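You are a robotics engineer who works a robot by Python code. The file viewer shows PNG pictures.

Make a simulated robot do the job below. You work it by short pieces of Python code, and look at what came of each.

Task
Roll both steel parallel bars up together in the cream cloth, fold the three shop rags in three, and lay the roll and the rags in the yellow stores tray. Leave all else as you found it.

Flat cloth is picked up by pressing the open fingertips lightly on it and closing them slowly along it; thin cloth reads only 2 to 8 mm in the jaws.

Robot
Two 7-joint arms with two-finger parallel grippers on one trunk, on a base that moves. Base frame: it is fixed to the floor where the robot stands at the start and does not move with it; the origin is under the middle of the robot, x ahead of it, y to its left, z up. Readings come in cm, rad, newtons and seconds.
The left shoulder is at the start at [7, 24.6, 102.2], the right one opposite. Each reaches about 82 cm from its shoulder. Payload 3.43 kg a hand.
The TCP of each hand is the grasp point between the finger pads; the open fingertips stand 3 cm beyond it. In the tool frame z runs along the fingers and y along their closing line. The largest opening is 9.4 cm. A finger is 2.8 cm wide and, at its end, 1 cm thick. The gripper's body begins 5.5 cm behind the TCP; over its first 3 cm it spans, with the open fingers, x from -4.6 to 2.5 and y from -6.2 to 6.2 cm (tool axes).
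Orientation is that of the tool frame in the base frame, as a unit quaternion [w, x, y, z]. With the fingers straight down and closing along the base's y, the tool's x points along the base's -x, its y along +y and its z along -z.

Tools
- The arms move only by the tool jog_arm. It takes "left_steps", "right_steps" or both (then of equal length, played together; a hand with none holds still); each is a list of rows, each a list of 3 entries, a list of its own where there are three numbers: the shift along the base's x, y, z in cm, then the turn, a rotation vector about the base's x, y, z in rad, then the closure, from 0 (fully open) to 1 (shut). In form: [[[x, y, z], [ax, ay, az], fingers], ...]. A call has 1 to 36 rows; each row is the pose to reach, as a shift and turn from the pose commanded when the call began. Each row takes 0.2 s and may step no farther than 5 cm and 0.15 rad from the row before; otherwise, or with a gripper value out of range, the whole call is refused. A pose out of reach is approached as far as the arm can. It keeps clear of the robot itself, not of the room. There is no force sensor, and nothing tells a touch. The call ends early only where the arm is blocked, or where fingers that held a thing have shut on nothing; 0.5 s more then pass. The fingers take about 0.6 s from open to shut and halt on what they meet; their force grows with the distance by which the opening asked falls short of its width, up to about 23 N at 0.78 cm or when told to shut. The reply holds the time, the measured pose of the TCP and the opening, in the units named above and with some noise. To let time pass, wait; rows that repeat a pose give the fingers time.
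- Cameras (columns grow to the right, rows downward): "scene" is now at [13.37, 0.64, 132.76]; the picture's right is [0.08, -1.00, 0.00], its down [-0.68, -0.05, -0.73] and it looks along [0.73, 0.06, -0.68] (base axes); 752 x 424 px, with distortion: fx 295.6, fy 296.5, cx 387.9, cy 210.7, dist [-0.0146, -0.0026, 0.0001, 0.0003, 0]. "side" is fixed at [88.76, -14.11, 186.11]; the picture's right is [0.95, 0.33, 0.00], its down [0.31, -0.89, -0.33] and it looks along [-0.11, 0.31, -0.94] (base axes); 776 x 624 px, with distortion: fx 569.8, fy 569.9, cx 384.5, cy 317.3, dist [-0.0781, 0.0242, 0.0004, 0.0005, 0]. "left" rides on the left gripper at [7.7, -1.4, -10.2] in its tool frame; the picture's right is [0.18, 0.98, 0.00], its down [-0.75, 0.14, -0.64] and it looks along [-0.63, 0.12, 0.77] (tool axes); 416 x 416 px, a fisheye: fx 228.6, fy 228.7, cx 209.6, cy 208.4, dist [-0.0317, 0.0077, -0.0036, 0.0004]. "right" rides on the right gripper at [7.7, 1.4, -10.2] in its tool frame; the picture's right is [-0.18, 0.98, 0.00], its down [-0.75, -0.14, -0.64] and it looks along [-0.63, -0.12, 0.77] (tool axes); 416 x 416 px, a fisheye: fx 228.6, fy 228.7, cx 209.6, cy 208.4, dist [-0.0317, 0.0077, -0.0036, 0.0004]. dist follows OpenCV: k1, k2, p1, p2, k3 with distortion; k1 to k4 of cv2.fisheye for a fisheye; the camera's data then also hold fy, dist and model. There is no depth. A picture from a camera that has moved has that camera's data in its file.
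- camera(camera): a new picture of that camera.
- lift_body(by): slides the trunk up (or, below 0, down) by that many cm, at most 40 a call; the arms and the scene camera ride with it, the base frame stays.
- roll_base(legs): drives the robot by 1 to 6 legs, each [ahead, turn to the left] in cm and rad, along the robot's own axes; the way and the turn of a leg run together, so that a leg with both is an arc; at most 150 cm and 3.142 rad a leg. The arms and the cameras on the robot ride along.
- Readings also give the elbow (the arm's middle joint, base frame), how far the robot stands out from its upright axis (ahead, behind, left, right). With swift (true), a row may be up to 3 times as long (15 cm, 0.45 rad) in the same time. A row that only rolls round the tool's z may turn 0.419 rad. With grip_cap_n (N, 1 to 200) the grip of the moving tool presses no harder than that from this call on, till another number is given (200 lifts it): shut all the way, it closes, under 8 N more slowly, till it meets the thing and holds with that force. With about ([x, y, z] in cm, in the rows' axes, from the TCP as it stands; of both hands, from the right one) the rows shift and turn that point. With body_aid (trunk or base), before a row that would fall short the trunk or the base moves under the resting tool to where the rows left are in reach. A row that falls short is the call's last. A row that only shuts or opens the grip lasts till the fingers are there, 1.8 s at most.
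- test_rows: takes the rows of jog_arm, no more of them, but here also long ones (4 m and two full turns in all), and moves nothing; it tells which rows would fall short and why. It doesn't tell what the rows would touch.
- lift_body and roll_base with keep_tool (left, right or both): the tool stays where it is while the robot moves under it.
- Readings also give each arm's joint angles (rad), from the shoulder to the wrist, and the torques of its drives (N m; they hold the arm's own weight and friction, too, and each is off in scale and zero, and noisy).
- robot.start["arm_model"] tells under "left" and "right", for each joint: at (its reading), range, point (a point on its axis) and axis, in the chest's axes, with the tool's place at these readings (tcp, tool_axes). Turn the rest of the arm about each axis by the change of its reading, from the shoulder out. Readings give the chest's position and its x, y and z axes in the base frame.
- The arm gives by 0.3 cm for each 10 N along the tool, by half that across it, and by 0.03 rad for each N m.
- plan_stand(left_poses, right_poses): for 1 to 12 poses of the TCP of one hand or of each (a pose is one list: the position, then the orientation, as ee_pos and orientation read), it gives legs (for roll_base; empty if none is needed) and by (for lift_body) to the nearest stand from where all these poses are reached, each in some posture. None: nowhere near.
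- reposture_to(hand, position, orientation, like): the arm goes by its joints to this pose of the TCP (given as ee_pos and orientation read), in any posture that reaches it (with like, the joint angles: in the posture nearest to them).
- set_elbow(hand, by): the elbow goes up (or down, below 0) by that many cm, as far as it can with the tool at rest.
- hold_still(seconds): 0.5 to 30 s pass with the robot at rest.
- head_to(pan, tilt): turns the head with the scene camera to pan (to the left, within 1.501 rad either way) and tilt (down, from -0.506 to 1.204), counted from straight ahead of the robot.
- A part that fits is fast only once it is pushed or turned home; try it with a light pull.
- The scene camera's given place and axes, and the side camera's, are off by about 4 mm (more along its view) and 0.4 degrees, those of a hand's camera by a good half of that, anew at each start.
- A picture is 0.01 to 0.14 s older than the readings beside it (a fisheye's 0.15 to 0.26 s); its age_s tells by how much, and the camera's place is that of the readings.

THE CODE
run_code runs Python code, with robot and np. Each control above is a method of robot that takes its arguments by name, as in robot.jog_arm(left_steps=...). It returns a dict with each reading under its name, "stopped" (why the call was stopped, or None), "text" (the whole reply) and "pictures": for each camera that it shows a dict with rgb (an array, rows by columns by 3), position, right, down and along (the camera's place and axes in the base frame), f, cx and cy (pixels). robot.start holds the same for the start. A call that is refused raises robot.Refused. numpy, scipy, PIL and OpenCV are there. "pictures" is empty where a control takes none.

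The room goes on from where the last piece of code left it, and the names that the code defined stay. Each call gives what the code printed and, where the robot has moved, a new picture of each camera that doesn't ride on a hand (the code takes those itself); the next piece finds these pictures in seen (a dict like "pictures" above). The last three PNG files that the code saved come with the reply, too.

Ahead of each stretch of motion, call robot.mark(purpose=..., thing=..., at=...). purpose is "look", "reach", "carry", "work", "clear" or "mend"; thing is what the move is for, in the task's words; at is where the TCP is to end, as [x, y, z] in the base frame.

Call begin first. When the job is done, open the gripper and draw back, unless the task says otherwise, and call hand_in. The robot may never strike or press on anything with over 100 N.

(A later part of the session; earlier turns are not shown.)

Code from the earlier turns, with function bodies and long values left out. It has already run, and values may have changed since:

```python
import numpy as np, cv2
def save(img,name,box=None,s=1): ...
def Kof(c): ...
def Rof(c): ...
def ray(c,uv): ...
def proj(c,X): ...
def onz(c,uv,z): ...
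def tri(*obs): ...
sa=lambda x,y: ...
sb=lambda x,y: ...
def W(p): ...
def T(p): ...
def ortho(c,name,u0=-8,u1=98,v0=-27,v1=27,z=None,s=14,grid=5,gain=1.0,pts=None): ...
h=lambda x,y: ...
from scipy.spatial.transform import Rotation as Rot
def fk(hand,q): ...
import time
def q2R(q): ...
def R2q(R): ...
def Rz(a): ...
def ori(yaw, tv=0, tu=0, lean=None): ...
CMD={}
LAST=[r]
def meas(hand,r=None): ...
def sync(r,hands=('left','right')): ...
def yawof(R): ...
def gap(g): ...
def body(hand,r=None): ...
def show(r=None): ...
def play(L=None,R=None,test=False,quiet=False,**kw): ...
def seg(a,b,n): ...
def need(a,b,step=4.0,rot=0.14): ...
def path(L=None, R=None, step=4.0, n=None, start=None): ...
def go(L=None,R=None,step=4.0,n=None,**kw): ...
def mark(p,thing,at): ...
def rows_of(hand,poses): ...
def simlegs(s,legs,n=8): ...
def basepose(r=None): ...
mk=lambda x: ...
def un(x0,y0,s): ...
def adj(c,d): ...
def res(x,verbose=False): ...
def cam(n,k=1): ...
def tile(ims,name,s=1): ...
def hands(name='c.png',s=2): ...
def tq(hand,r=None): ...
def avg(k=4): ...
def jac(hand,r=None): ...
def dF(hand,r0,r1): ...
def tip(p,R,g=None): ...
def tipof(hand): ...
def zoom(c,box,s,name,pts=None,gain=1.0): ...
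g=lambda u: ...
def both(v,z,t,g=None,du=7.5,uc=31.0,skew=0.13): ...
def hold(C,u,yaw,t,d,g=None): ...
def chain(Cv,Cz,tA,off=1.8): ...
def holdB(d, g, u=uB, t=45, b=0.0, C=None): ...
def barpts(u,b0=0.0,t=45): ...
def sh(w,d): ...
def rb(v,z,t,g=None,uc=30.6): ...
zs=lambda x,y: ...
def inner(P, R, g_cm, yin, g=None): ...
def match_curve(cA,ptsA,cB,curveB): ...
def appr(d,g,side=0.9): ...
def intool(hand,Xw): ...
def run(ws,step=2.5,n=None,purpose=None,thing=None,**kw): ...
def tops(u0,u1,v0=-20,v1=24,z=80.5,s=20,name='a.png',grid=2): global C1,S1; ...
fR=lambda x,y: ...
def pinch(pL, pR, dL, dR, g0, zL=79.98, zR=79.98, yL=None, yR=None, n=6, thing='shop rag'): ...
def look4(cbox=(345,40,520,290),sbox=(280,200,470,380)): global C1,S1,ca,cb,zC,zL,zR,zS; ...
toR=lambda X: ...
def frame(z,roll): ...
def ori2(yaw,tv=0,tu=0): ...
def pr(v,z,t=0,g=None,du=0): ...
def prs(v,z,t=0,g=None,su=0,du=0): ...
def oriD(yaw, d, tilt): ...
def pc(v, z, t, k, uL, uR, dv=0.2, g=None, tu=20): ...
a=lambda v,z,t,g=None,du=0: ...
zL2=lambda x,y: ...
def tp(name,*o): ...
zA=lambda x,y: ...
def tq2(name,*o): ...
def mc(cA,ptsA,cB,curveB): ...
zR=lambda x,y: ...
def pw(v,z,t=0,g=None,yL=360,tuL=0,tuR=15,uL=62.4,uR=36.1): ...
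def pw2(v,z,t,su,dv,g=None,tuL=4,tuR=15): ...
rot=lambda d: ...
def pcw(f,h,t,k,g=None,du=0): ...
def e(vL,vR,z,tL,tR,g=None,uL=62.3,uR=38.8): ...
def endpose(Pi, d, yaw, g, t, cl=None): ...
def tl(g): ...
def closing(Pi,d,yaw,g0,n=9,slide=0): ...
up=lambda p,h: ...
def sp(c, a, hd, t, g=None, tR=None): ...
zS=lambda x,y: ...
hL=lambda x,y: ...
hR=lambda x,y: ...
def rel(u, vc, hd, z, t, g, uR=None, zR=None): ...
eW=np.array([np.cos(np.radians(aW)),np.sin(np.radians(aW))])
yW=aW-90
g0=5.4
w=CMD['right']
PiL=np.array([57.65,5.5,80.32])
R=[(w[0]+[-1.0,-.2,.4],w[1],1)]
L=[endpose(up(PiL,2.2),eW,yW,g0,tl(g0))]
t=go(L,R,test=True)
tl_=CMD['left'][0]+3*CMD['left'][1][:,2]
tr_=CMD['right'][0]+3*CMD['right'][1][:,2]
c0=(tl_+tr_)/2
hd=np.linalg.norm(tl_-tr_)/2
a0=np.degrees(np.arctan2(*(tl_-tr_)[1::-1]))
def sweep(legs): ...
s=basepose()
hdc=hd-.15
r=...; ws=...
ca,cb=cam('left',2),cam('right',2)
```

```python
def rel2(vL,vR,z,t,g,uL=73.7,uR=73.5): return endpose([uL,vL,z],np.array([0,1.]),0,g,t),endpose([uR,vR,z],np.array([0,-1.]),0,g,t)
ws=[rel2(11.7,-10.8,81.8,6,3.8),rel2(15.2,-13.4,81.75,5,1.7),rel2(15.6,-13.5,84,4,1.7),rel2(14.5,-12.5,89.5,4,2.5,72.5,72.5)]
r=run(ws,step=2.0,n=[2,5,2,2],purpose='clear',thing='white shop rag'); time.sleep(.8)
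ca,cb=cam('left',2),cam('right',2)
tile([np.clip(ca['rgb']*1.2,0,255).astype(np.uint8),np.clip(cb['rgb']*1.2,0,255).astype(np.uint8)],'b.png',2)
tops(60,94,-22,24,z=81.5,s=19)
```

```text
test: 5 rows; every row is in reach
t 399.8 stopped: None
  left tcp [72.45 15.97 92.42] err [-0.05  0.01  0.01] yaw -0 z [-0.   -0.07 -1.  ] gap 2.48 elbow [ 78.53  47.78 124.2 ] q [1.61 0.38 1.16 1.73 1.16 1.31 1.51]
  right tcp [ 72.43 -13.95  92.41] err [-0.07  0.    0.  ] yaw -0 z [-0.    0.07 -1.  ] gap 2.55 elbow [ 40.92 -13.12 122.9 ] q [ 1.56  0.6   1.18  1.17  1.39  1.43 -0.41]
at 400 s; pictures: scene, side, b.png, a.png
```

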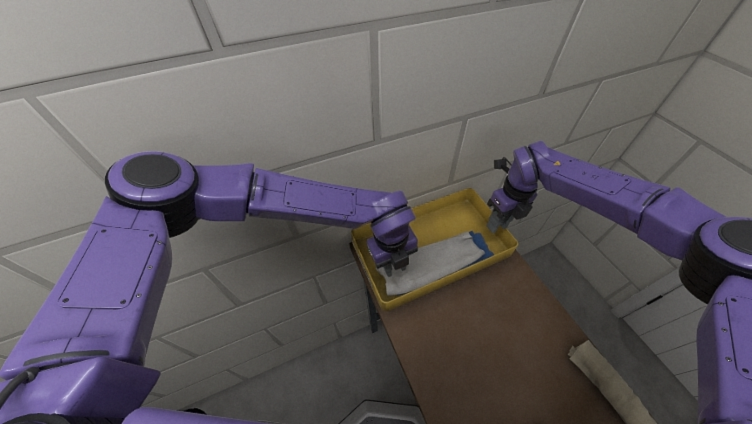

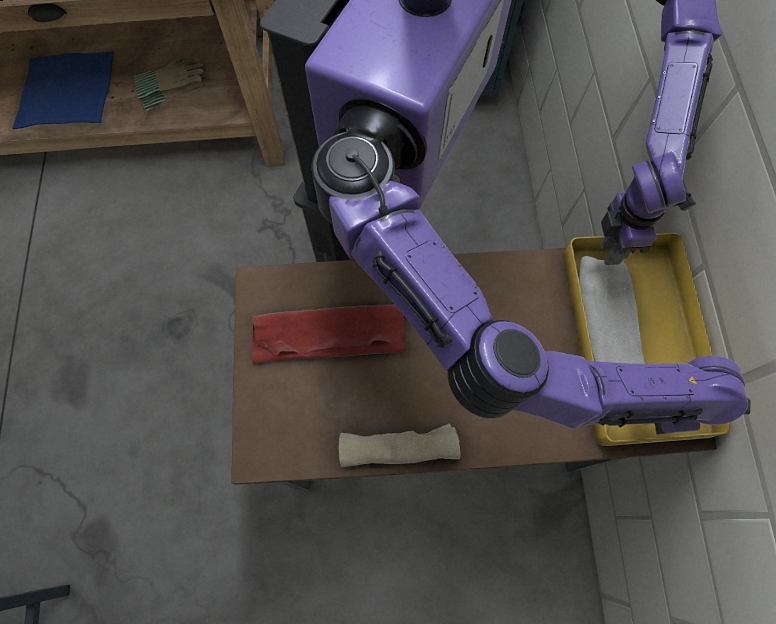

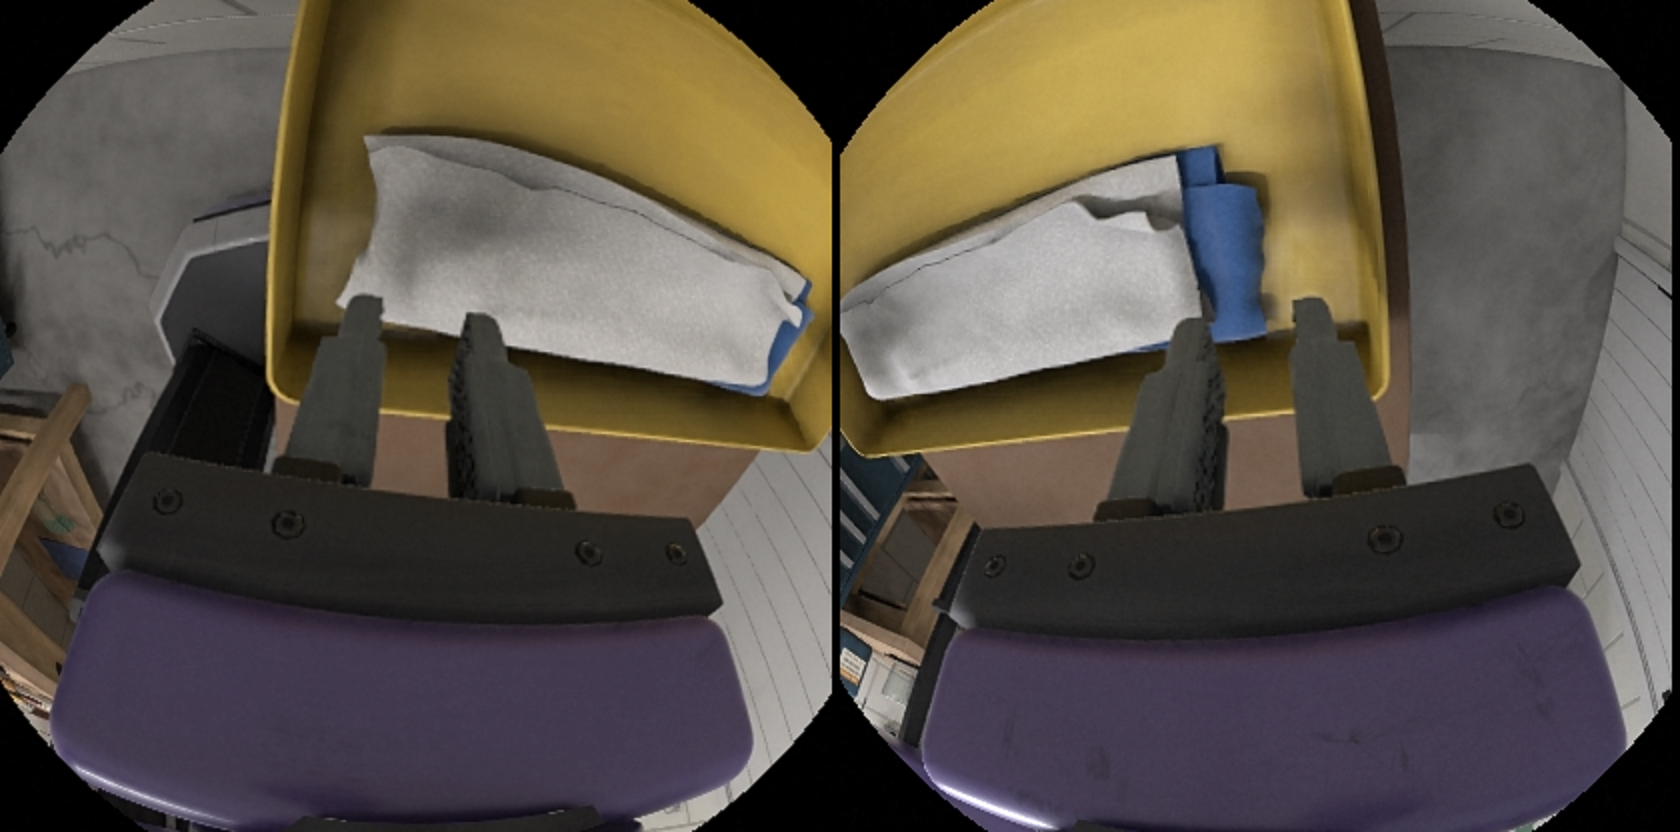

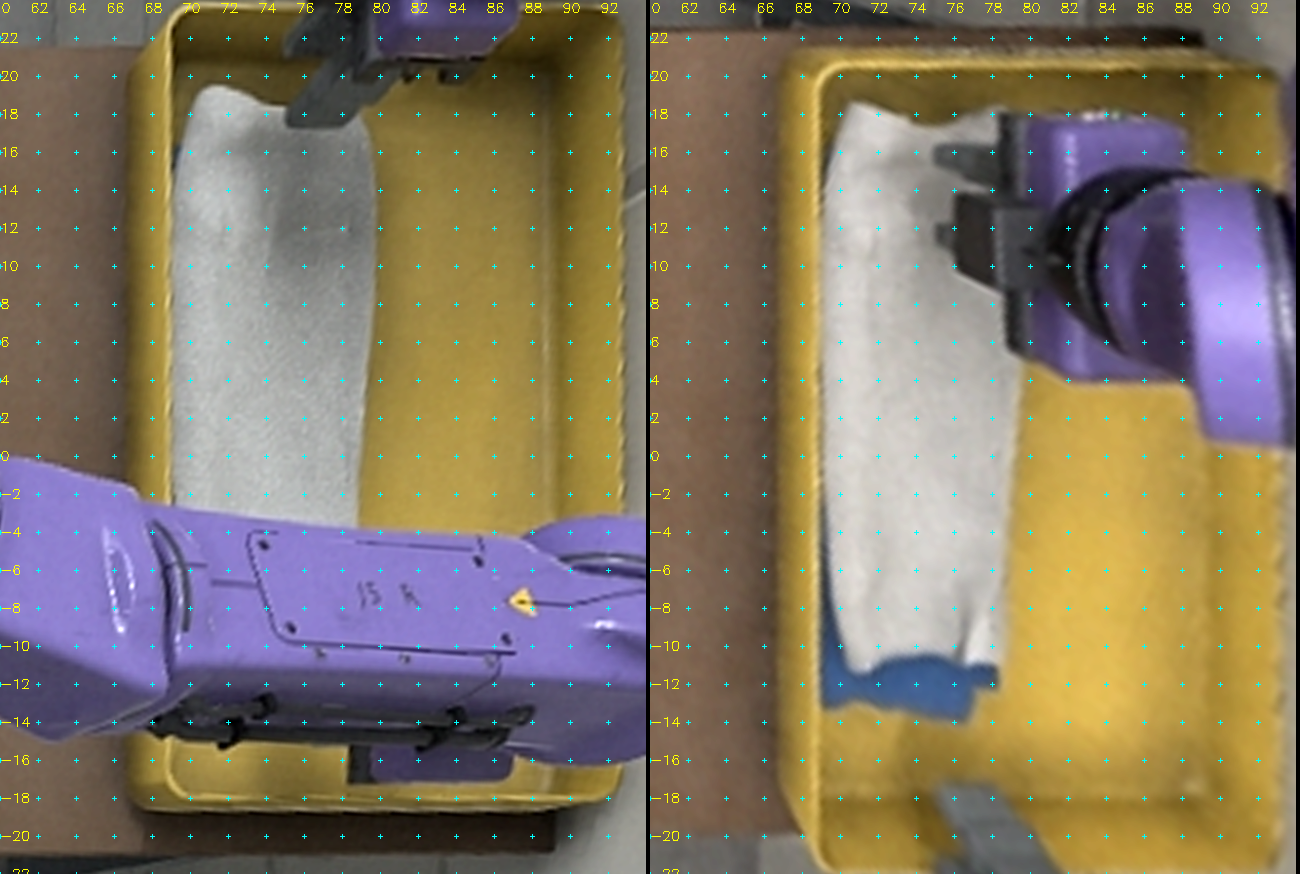

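```python
mark('reach','roll',[19.5,-27,92.4])
r=robot.roll_base(legs=[[0.0,float(np.radians(-50))]]); sync(r); s=basepose(); print(s,np.degrees(s[2]), r['stopped']); show(r)
wl,wr=rb(-16.5,87,0,gap(6.5))
L=[tip([41,-10.5,89.5],ori(-33),gap(4)),tip([39,-13.5,89],ori(-16),gap(5.5)),wl]
R=[tip([20,-23.5,89.5],ori(-95),gap(4)),tip([22,-20,89],ori(-140),gap(5.5)),wr]
t=go(L,R,step=4.5,test=True)
tops(10,50,-24,0,z=82,s=20)
```

```text
(np.float64(31.991287875892006), np.float64(36.54214758806071), np.float64(-1.3917747493422137)) -79.74281917018689 None
t 402.7 stopped: None
  left tcp [42.19 -7.75 92.41] err [0. 0. 0.] yaw -50 z [-0.06 -0.05 -1.  ] gap 2.48 elbow [ 70.46   8.02 124.29] q [1.61 0.38 1.16 1.73 1.16 1.31 1.5 ]
  right tcp [ 19.18 -26.96  92.42] err [0. 0. 0.] yaw -50 z [ 0.05  0.05 -1.  ] gap 2.55 elbow [ -0.38  -2.24 122.9 ] q [ 1.56  0.6   1.18  1.17  1.39  1.43 -0.41]
test: 18 rows; every row is in reach
at 403 s; pictures: scene, side, a.png
```

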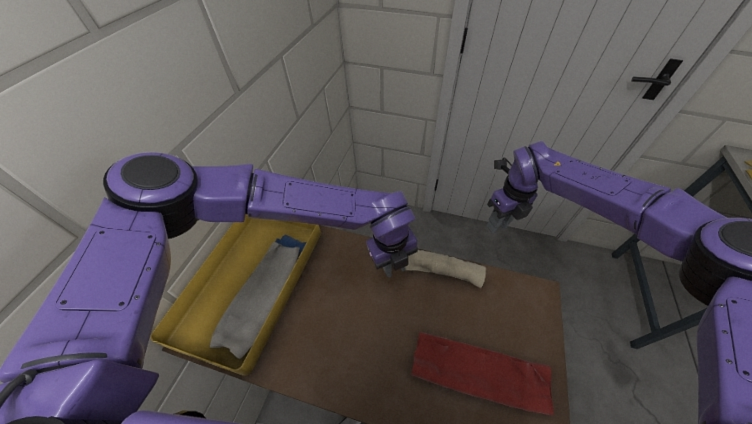

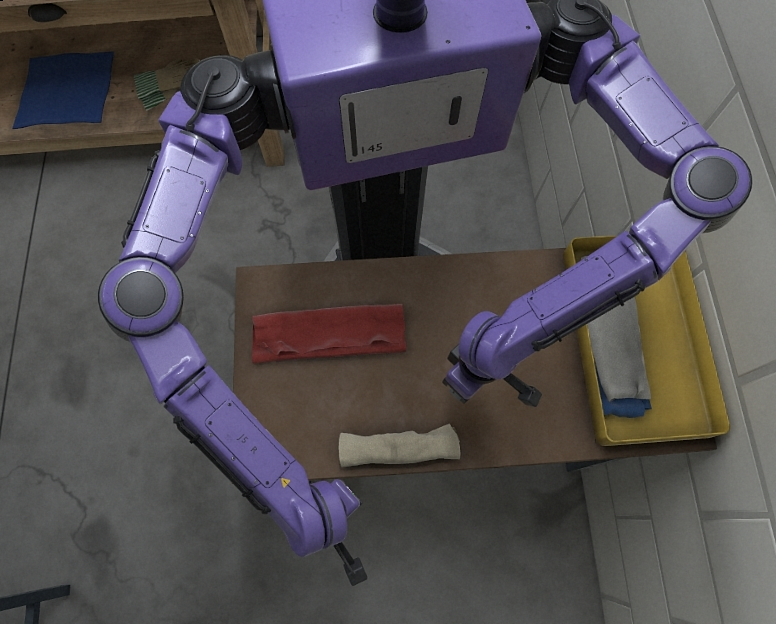

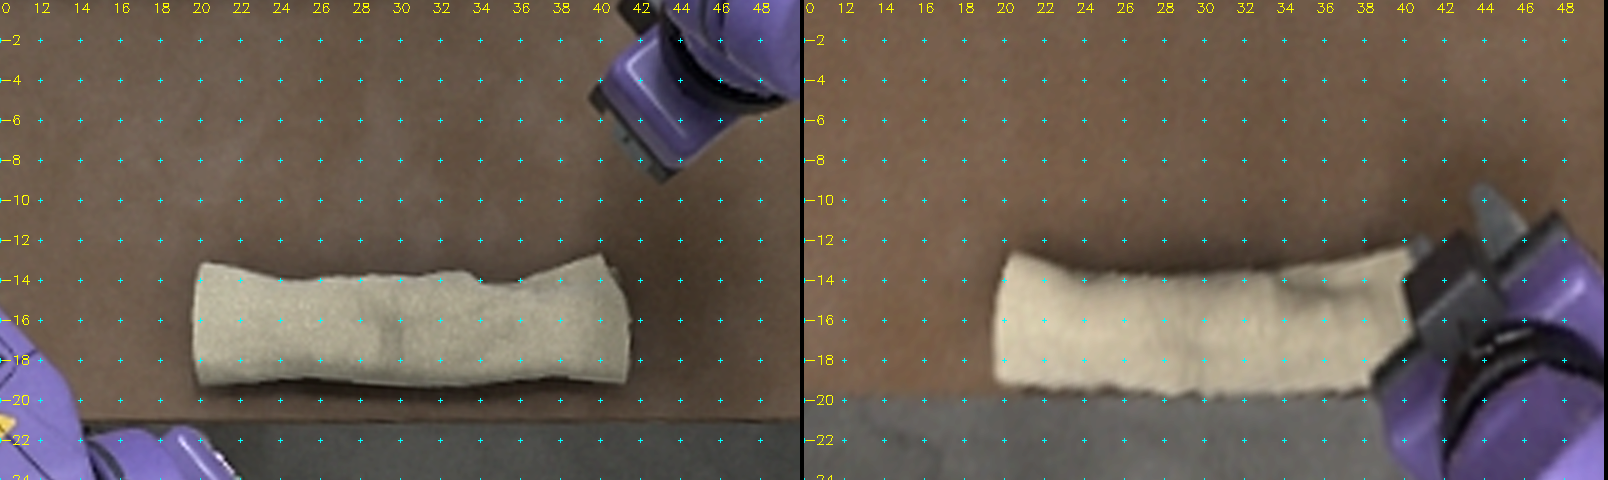

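```python
wl2,wr2=rb(-16.5,80.7,0,gap(6.5))
L=[tip([40.5,-11.5,89.3],ori(-33),gap(4)),tip([38,-15,88],ori(-14),gap(6)),rb(-16.5,85,0,gap(6.5))[0],wl2]
R=[tip([20.5,-22.5,89.3],ori(-99),gap(4)),tip([23,-18.3,88],ori(-148),gap(6)),rb(-16.5,85,0,gap(6.5))[1],wr2]
t=go(L,R,step=4.5,test=True)
if 'every row' in t['text']:
    mark('reach','roll',wr2[0]); r=go(L,R,step=[3.5,3.5,2.5,1.5],quiet=True)
    if not r['stopped']:
        c=rb(-16.5,80.7,0,1.0); r=go([c[0],None],[c[1],None],n=[6,1])
time.sleep(.4)
ca,cb=cam('left',2),cam('right',2)
tile([np.clip(ca['rgb']*1.3,0,255).astype(np.uint8),np.clip(cb['rgb']*1.3,0,255).astype(np.uint8)],'b.png',2)
```

```text
test: 20 rows; every row is in reach
t 410.5 stopped: None
  left tcp [ 36.11 -16.59  83.8 ] err [-0.09  0.01  0.1 ] yaw -1 z [ 0.  0. -1.] gap 2.89 elbow [ 56.88   6.11 116.2 ] q [ 1.32 -0.1   1.21  0.88  1.2   1.37  2.  ]
  right tcp [ 24.99 -16.37  83.72] err [-0.01  0.03  0.02] yaw 179 z [-0. -0. -1.] gap 2.85 elbow [ -1.03  -1.21 117.5 ] q [1.34 0.62 1.27 1.52 1.01 1.33 2.36]
at 411 s; pictures: scene, side, b.png
```

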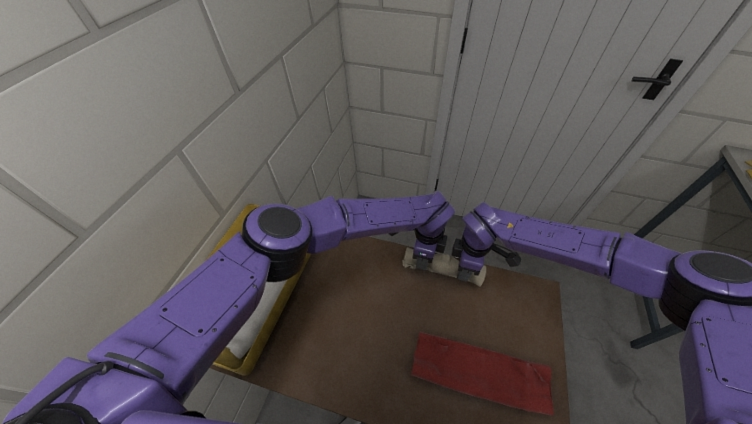

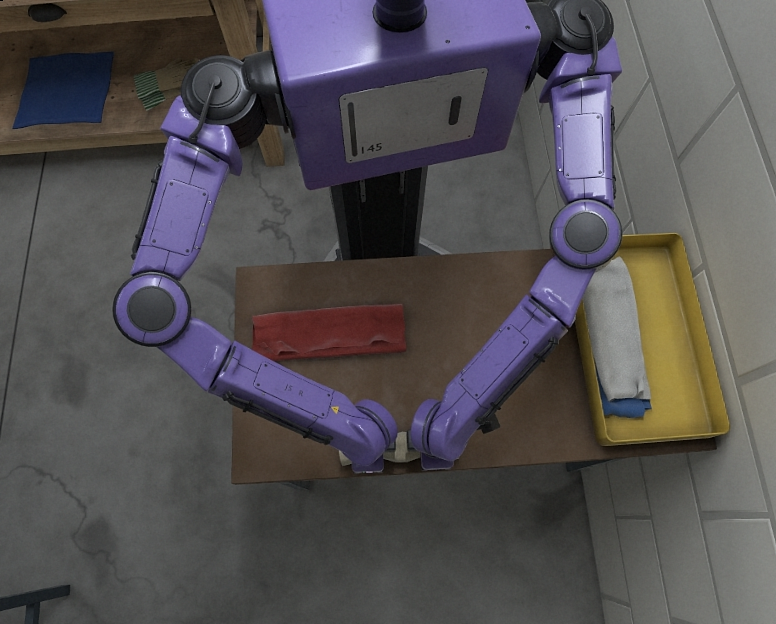

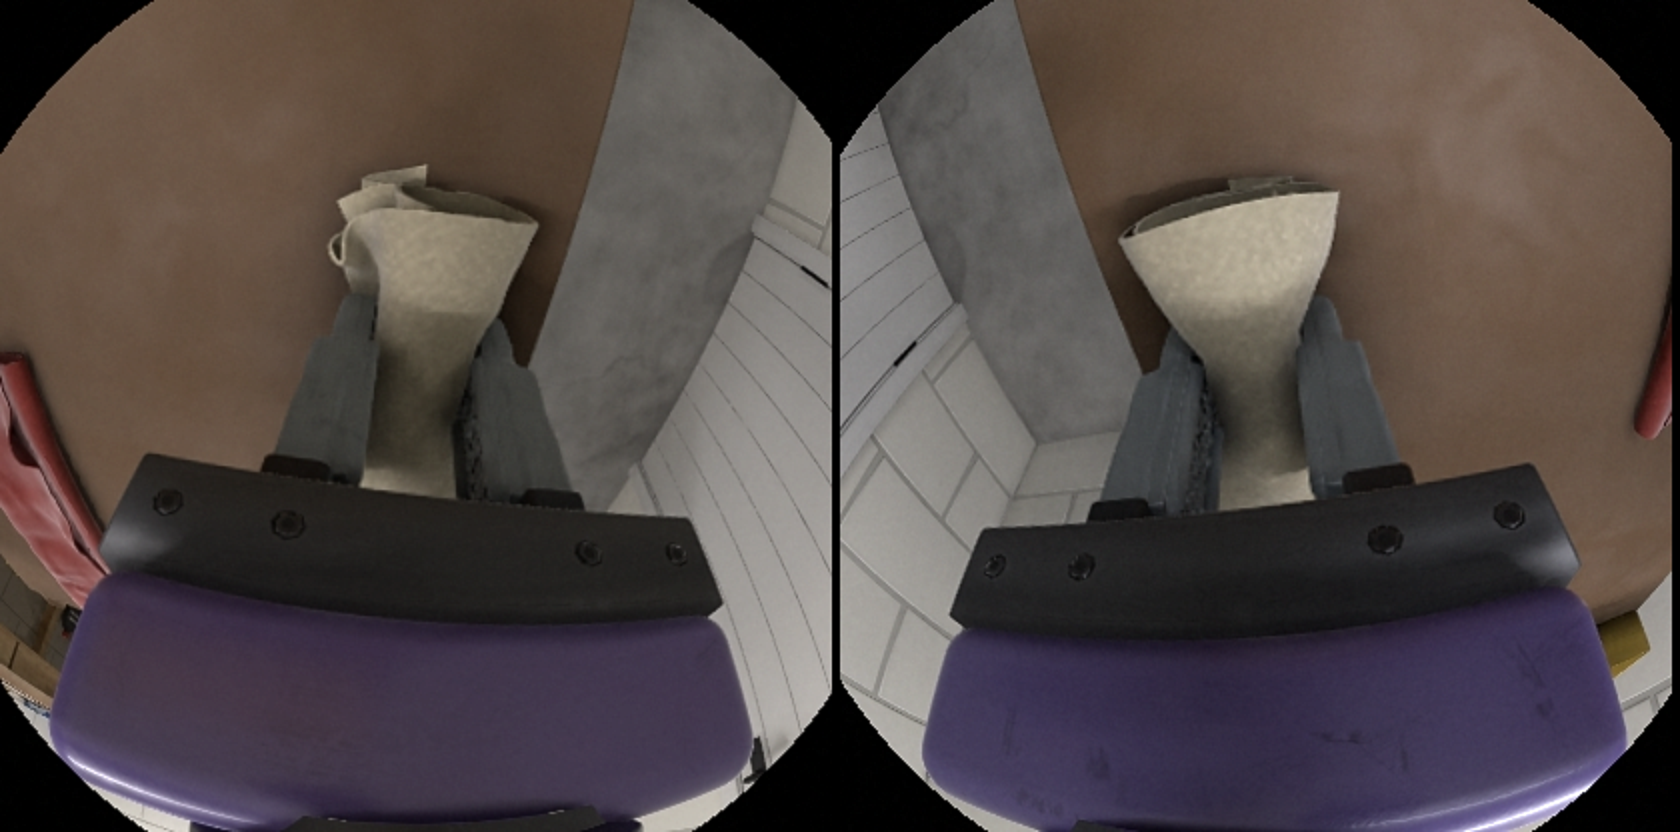

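```python
def rp(c,a,t=0,g=None):
    e=np.array([np.cos(np.radians(a)),np.sin(np.radians(a)),0]); Q=Rot.from_rotvec(-e*np.radians(t)).as_matrix(); c=np.array(c,float)
    return tip(c+5.6*e,Q@ori(a),g),tip(c-5.6*e,Q@ori(a+180),g)
print(rp([30.6,-16.5,80.7],-1)[0][0],CMD['left'][0],rp([30.6,-16.5,80.7],90,8)[0][1][:,2])
s=basepose(); b=np.array([s[0],s[1],0])
def pre(c,a,t=0,turn=50): return rp(b+Rz(np.radians(-turn))@(np.array(c)-b),a-turn,t)
ws=[rp([30.6,-16.5,85],-1),rp([31.3,-16.8,89.5],9),rp([32.6,-17,93],24),pre([79.5,1.3,92],90,6),pre([79.8,1.3,85.3],90,8),pre([83.3,1.3,81],90,8)]
t=go([w[0] for w in ws],[w[1] for w in ws],step=4.5,test=True)
```

```text
[ 36.2 -16.6  83.7] [ 36.2 -16.6  83.7] [ 0.14 -0.   -0.99]
test: 12 rows; every row is in reach
at 411 s; pictures: scene, side
```

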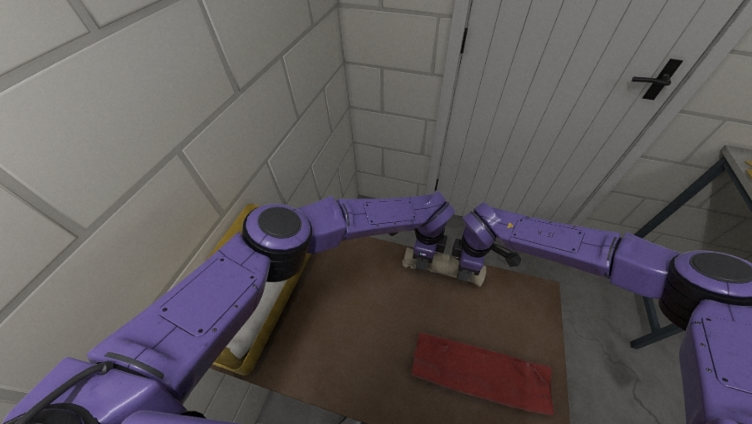

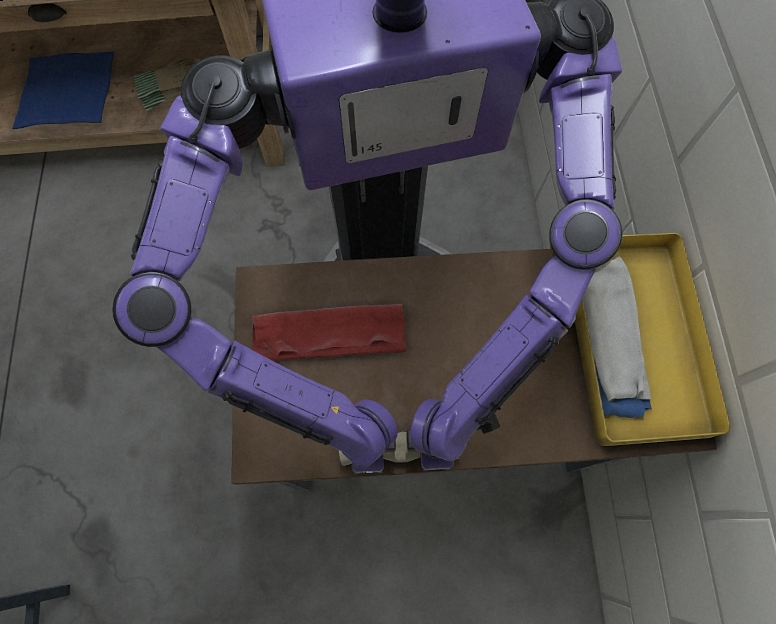

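```python
ws=[rp([30.6,-16.2,84.5],-1),rp([31.3,-15.3,89.5],9),rp([32.5,-14.5,93.3],24)]
r=run(ws,step=[1.5,2.5,2.5],purpose='carry',thing='roll'); time.sleep(.5)
sweep([[0,np.radians(50)]])
ca,cb=cam('left',2),cam('right',2); C1=cam('scene',2); S1=cam('side',2)
tile([np.clip(ca['rgb']*1.3,0,255).astype(np.uint8),np.clip(cb['rgb']*1.3,0,255).astype(np.uint8)],'b.png',2)
tile([zoom(C1,(370,140,530,300),5,None,gain=1.7),zoom(S1,(330,370,500,530),5,None,gain=1.5)],'a.png')
```

```text
test: 5 rows; every row is in reach
t 413.4 stopped: None
  left tcp [ 37.52 -12.18  96.31] err [-0.1   0.04  0.01] yaw 24 z [ 0.  0. -1.] gap 2.85 elbow [ 64.56   5.82 123.9 ] q [1.58 0.17 1.3  1.43 1.16 1.56 2.61]
  right tcp [ 27.35 -16.73  96.31] err [-0.03  0.04  0.01] yaw -156 z [-0. -0. -1.] gap 2.81 elbow [ -1.43  -1.91 124.1 ] q [1.59 0.65 1.29 1.66 1.11 1.56 1.88]
Lelb max u 76.7 end [76.35 41.74]
Lcam max u 73.5 end [73.53 17.18]
Rcam max u 66.4 end [66.36 -7.89]
Lwrist max u 72.8 end [72.76  9.44]
Relb max u 39.8 end [ 39.85 -13.78]
Ltip max u 72.9 end [72.85  9.5 ]
Rtip max u 69.8 end [69.77 -1.26]
at 414 s; pictures: scene, side, b.png, a.png
```

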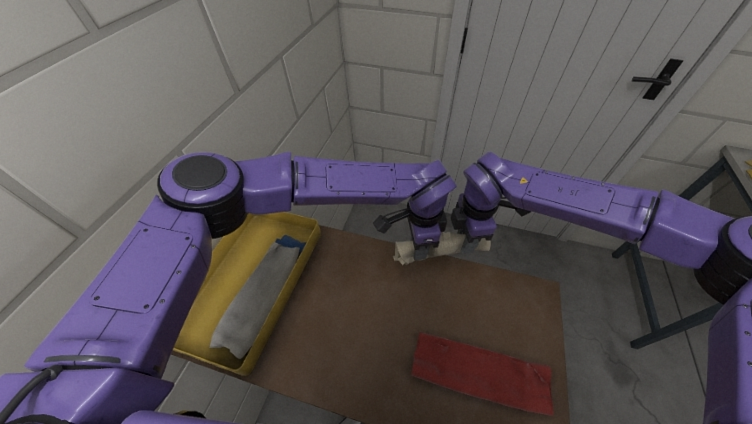

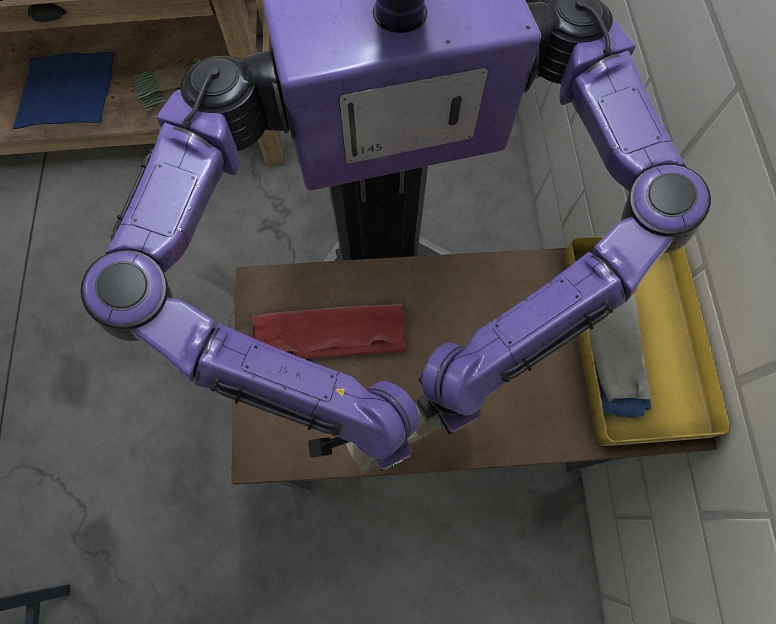

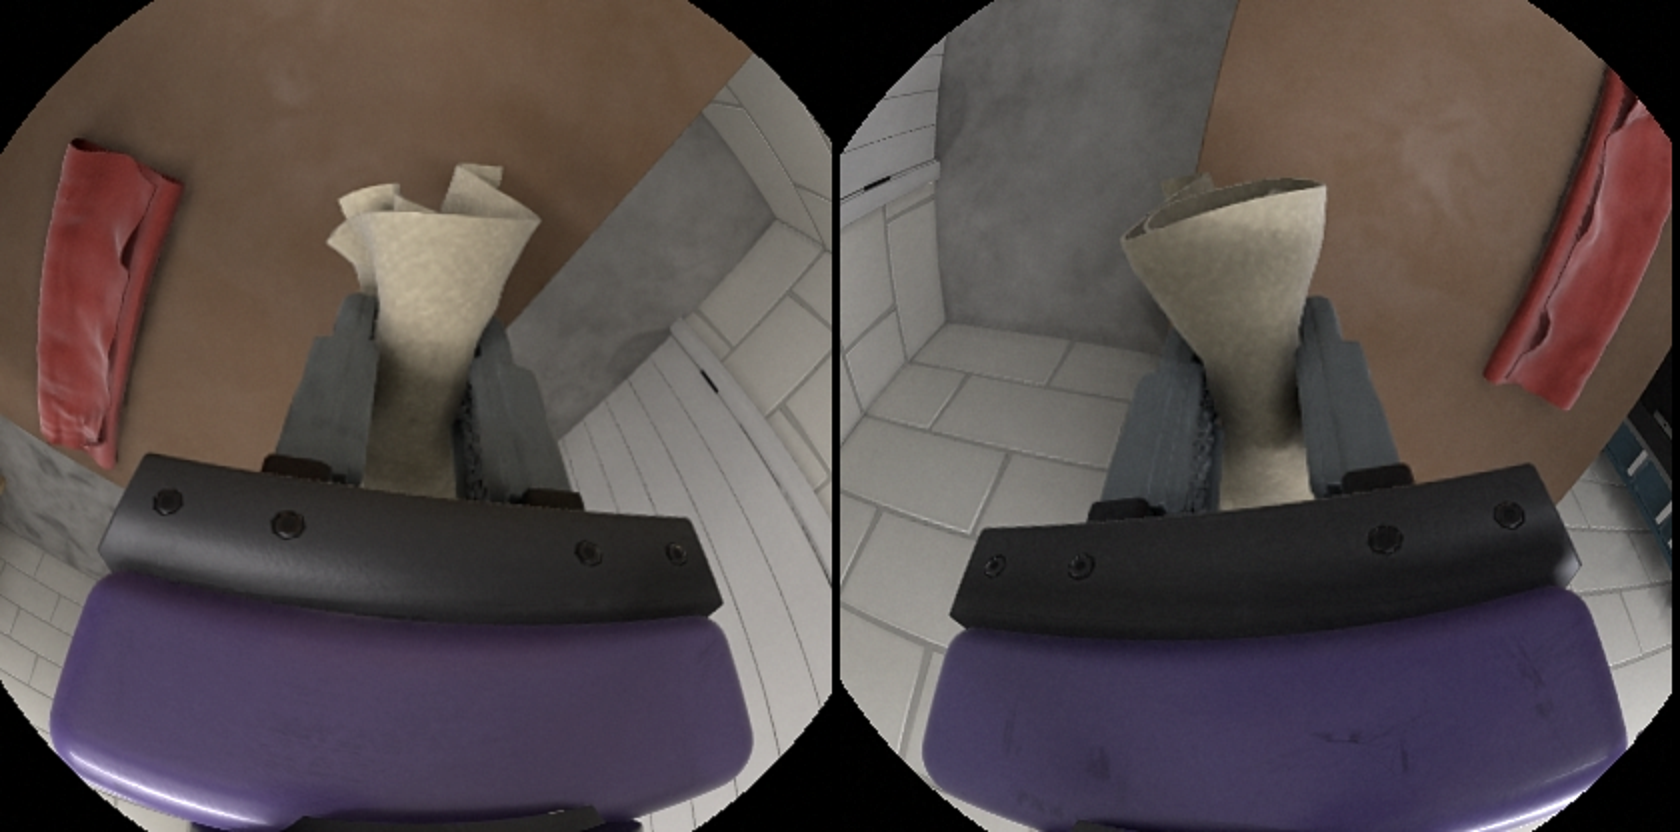

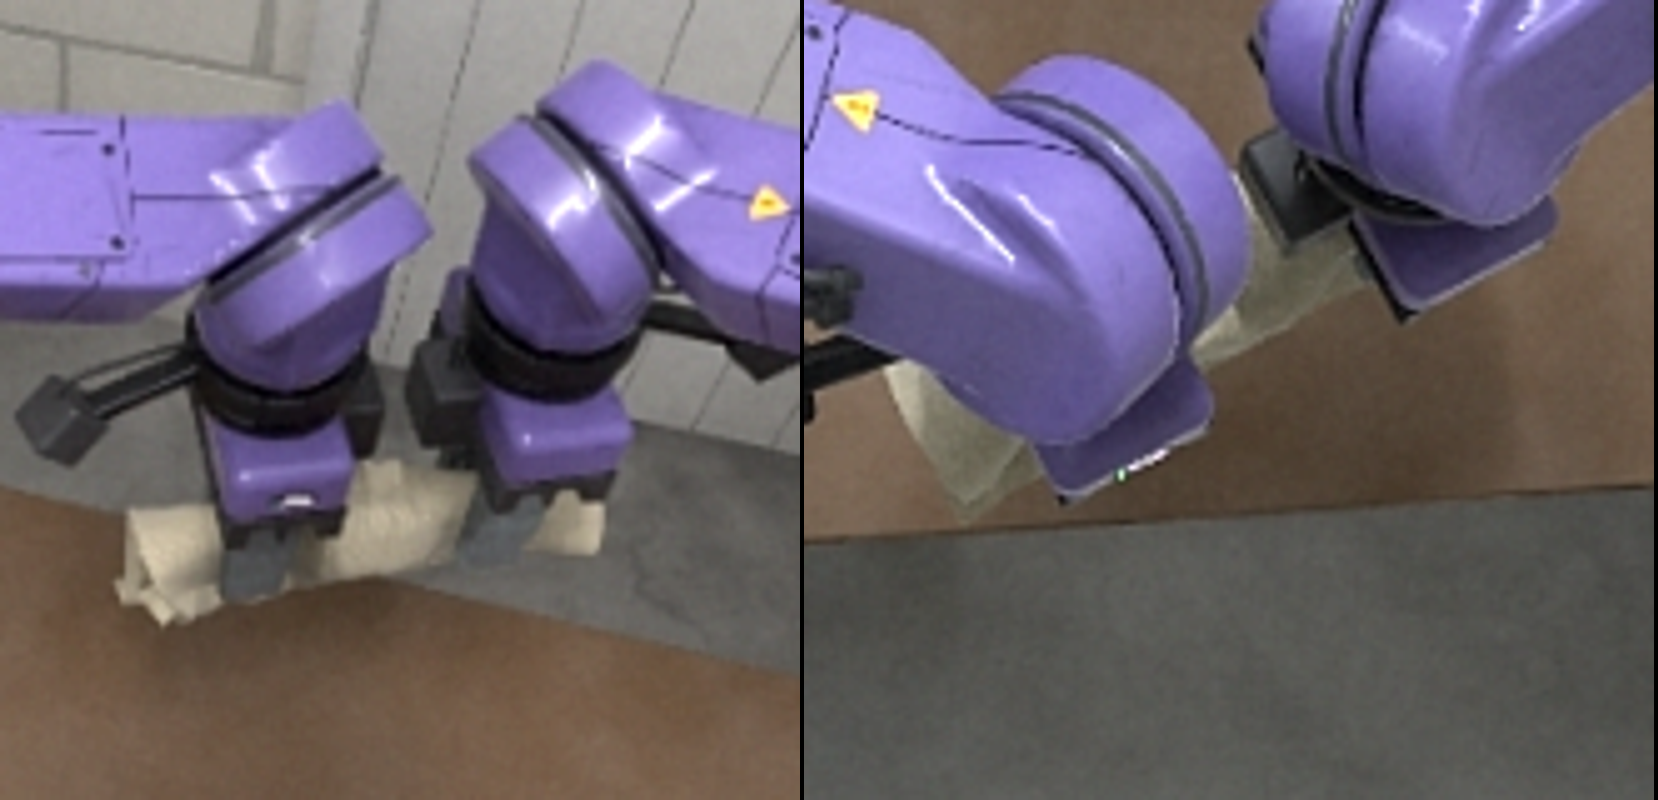

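```python
mark('carry','roll',[70,-1.3,96.3])
r=robot.roll_base(legs=[[0.0,float(np.radians(50))]]); sync(r); s=basepose(); print(s,np.degrees(s[2]), r['stopped'])
tl_=CMD['left'][0]+3*CMD['left'][1][:,2]; tr_=CMD['right'][0]+3*CMD['right'][1][:,2]; print(tl_,tr_,np.linalg.norm(tl_-tr_))
ws=[rp([76.5,2.5,93],83,2),rp([80.3,1.3,90.5],90,4),rp([80.6,1.3,86.5],90,4)]
r=run(ws,step=2.2,purpose='carry',thing='roll'); time.sleep(.5)
ca,cb=cam('left',2),cam('right',2); C1=cam('scene',2); S1=cam('side',2)
tile([np.clip(ca['rgb']*1.2,0,255).astype(np.uint8),np.clip(cb['rgb']*1.2,0,255).astype(np.uint8)],'b.png',2)
tile([zoom(C1,(350,140,530,320),4.5,None,gain=1.7),zoom(S1,(560,220,776,460),3.4,None,gain=1.4)],'a.png')
```

```text
(np.float64(32.0689504700864), np.float64(36.52050223144557), np.float64(-0.5064931796944258)) -29.0199215486518 None
[73.24 10.09 93.3 ] [70.29 -0.73 93.28] 11.208040219754428
test: 5 rows; every row is in reach
t 427.3 stopped: None
  left tcp [80.37  6.89 89.46] err [-0.03 -0.01 -0.03] yaw 90 z [ 0.07 -0.   -1.  ] gap 2.85 elbow [ 73.65  38.44 119.2 ] q [1.42 0.   1.27 0.98 1.11 1.46 2.67]
  right tcp [80.36 -4.32 89.48] err [-0.03 -0.02 -0.01] yaw -90 z [ 0.07  0.   -1.  ] gap 2.81 elbow [ 47.32  -7.67 119.4 ] q [1.42 0.33 1.31 1.02 1.2  1.38 1.39]
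at 427 s; pictures: scene, side, b.png, a.png
```

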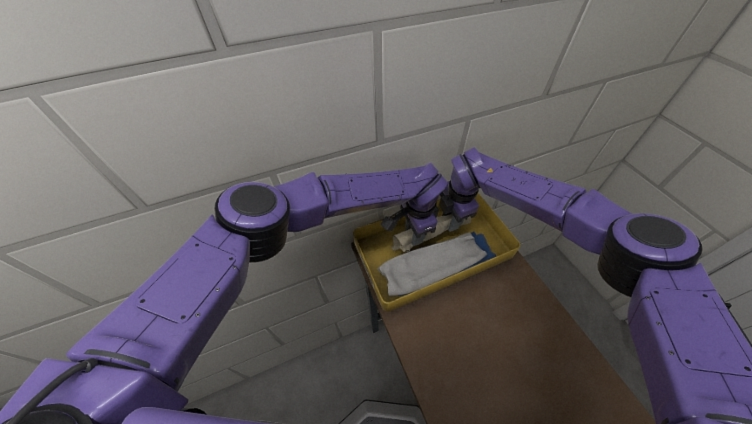

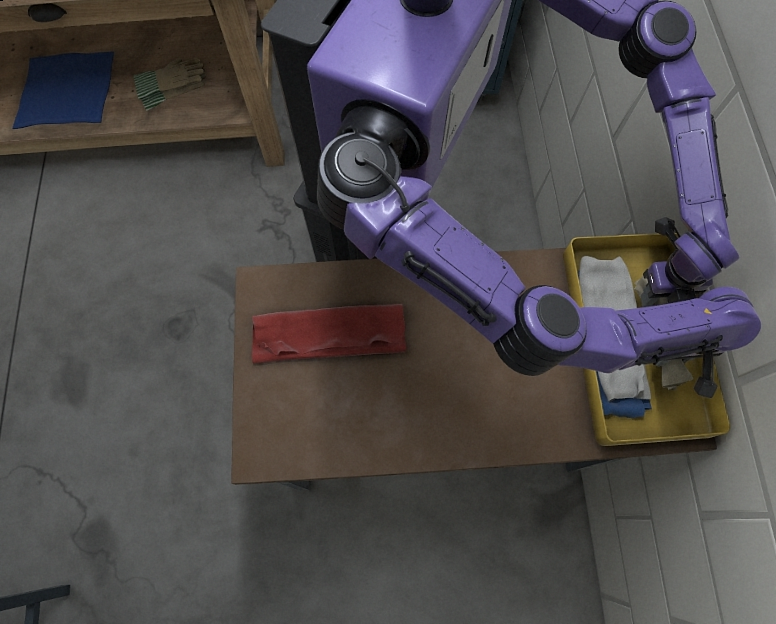

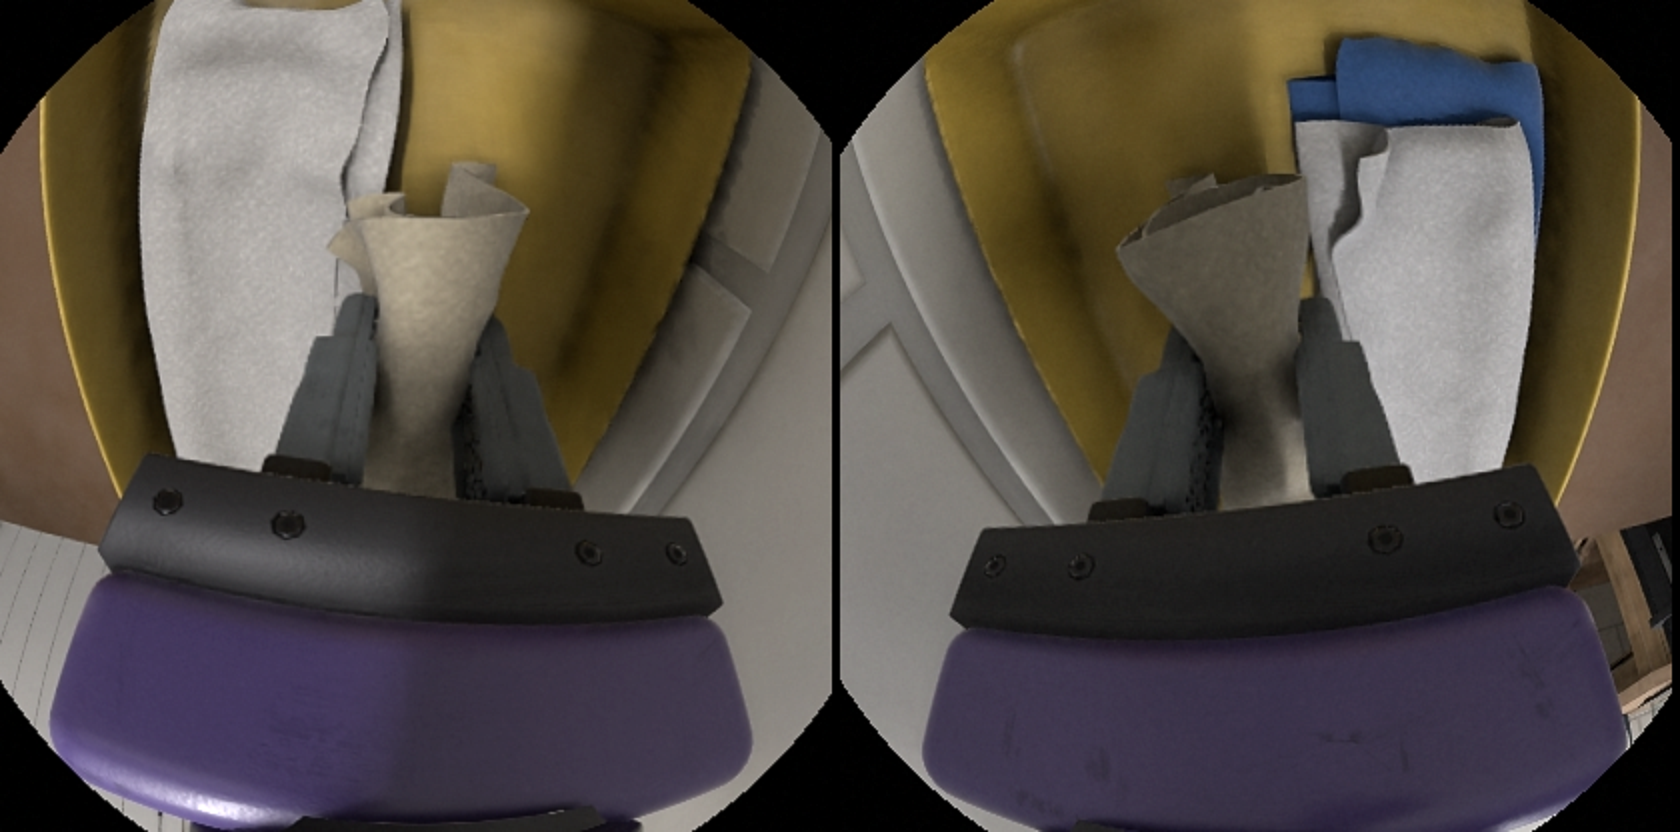

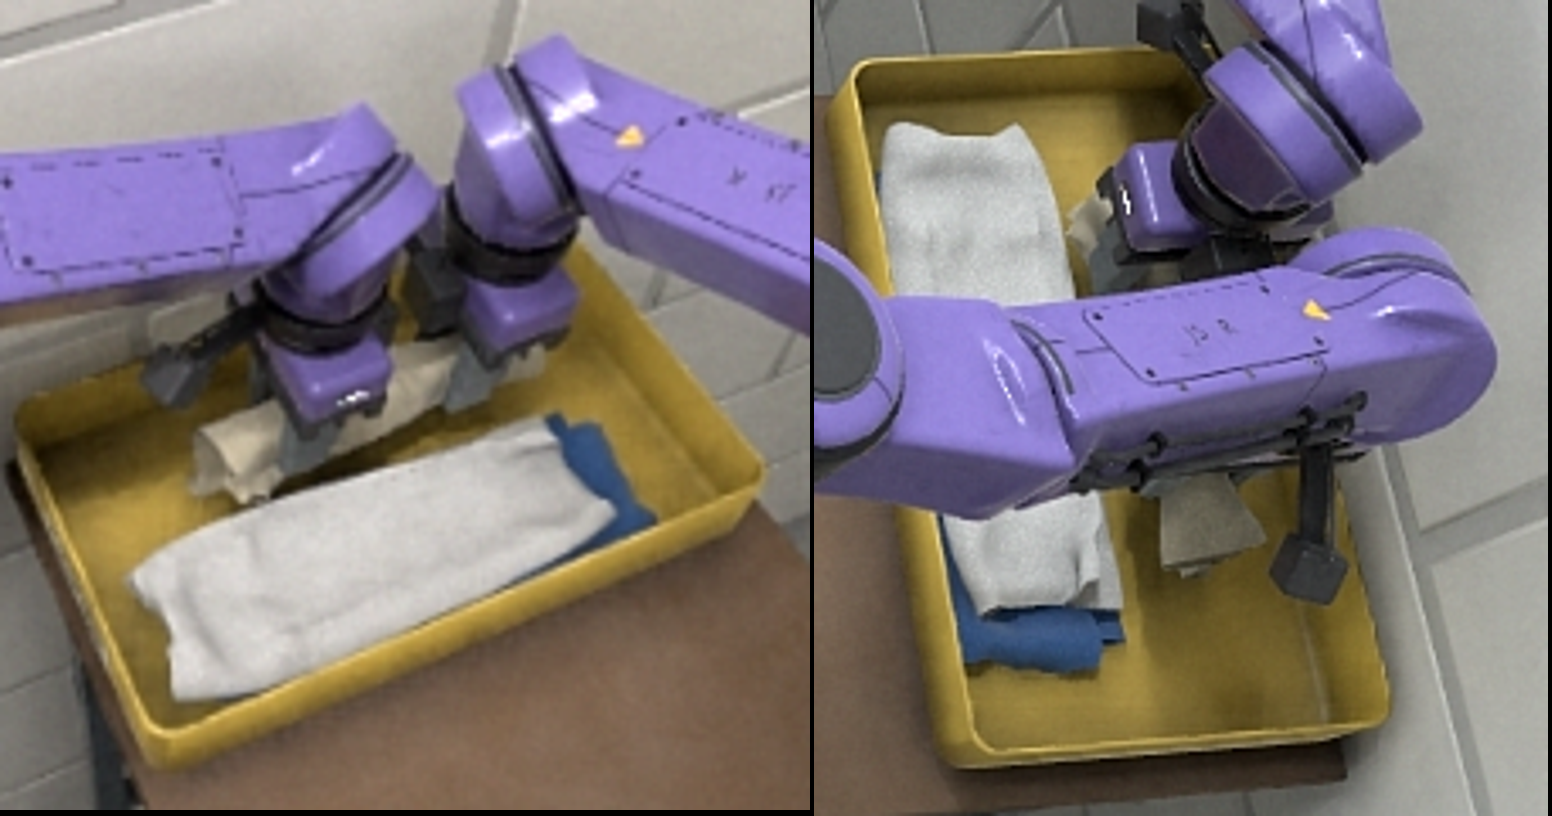

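```python
C1=cam('scene',4); S1=cam('side',3); ca,cb=cam('left',3),cam('right',3)
tile([zoom(ca,(160,65,280,135),6,None,gain=1.8),zoom(cb,(130,65,250,135),6,None,gain=2.0)],'b.png')
tile([zoom(C1,(385,225,425,260),18,None,gain=1.8),zoom(S1,(655,358,700,398),16,None,gain=2.0)],'a.png')
```

```text
at 427 s; pictures: b.png, a.png
```

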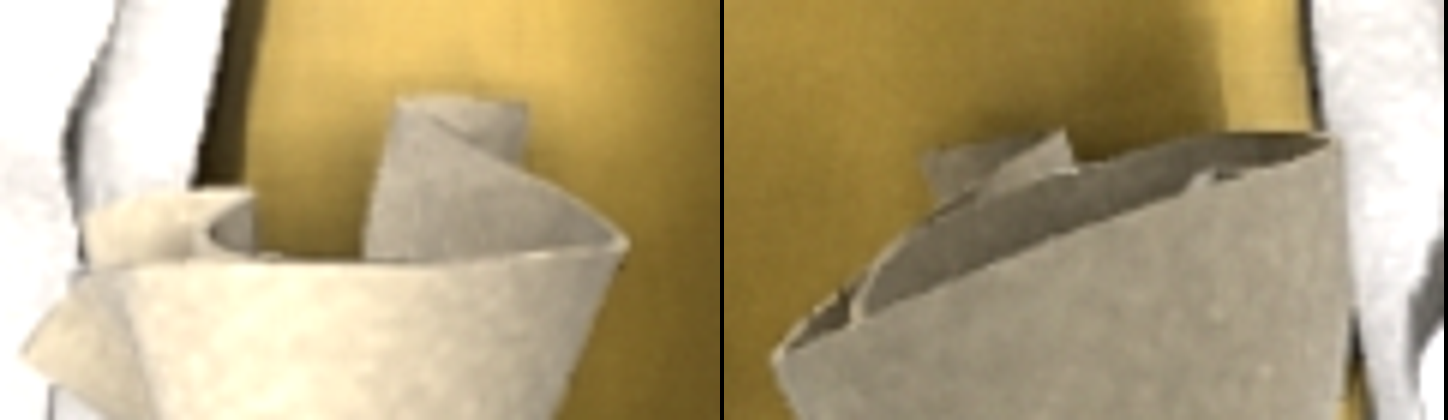

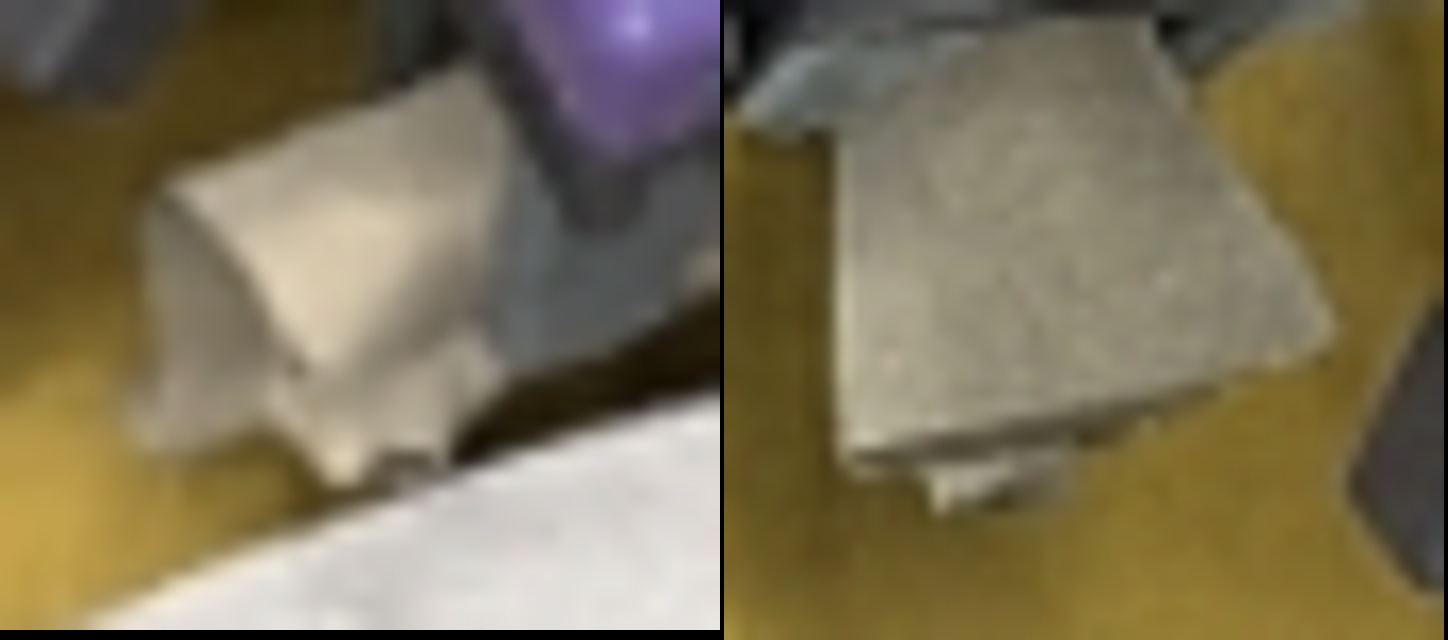

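```python
zL=un(160,65,6); zR=lambda x,y: un(130,65,6)(x-724,y); zC=un(385,225,18); zS=lambda x,y: un(655,358,16)(x-724,y)
tp('L lip',(ca,zL(528,103)),(C1,zC(122,400)))
tp('L knee',(ca,zL(397,98)),(C1,zC(160,455)))
tp('L top',(ca,zL(625,243)),(C1,zC(160,195)))
tp('L near',(ca,zL(88,222)),(C1,zC(345,485)))
tp('R lip',(cb,zR(922,158)),(S1,zS(1060,495)))
tp('R knee',(cb,zR(1065,128)),(S1,zS(938,512)))
tp('R top',(cb,zR(778,355)),(S1,zS(1332,335)))
tp('R near',(cb,zR(1335,135)),(S1,zS(845,465)))
```

```text
L lip [82.72 12.55 82.5 ] [0.13, 0.13]
L knee [81.02 12.52 83.44] [0.03, 0.03]
L top [82.25 12.22 88.64] [0.11, 0.11]
L near [77.81 11.16 86.61] [0.03, 0.03]
R lip [83.74 -9.22 81.82] [0.06, 0.06]
R knee [81.58 -9.44 82.99] [0.03, 0.03]
R top [82.73 -9.16 90.08] [0.05, 0.05]
R near [78.4  -9.58 87.24] [0.05, 0.05]
at 427 s; pictures: none, as the robot has not moved
```

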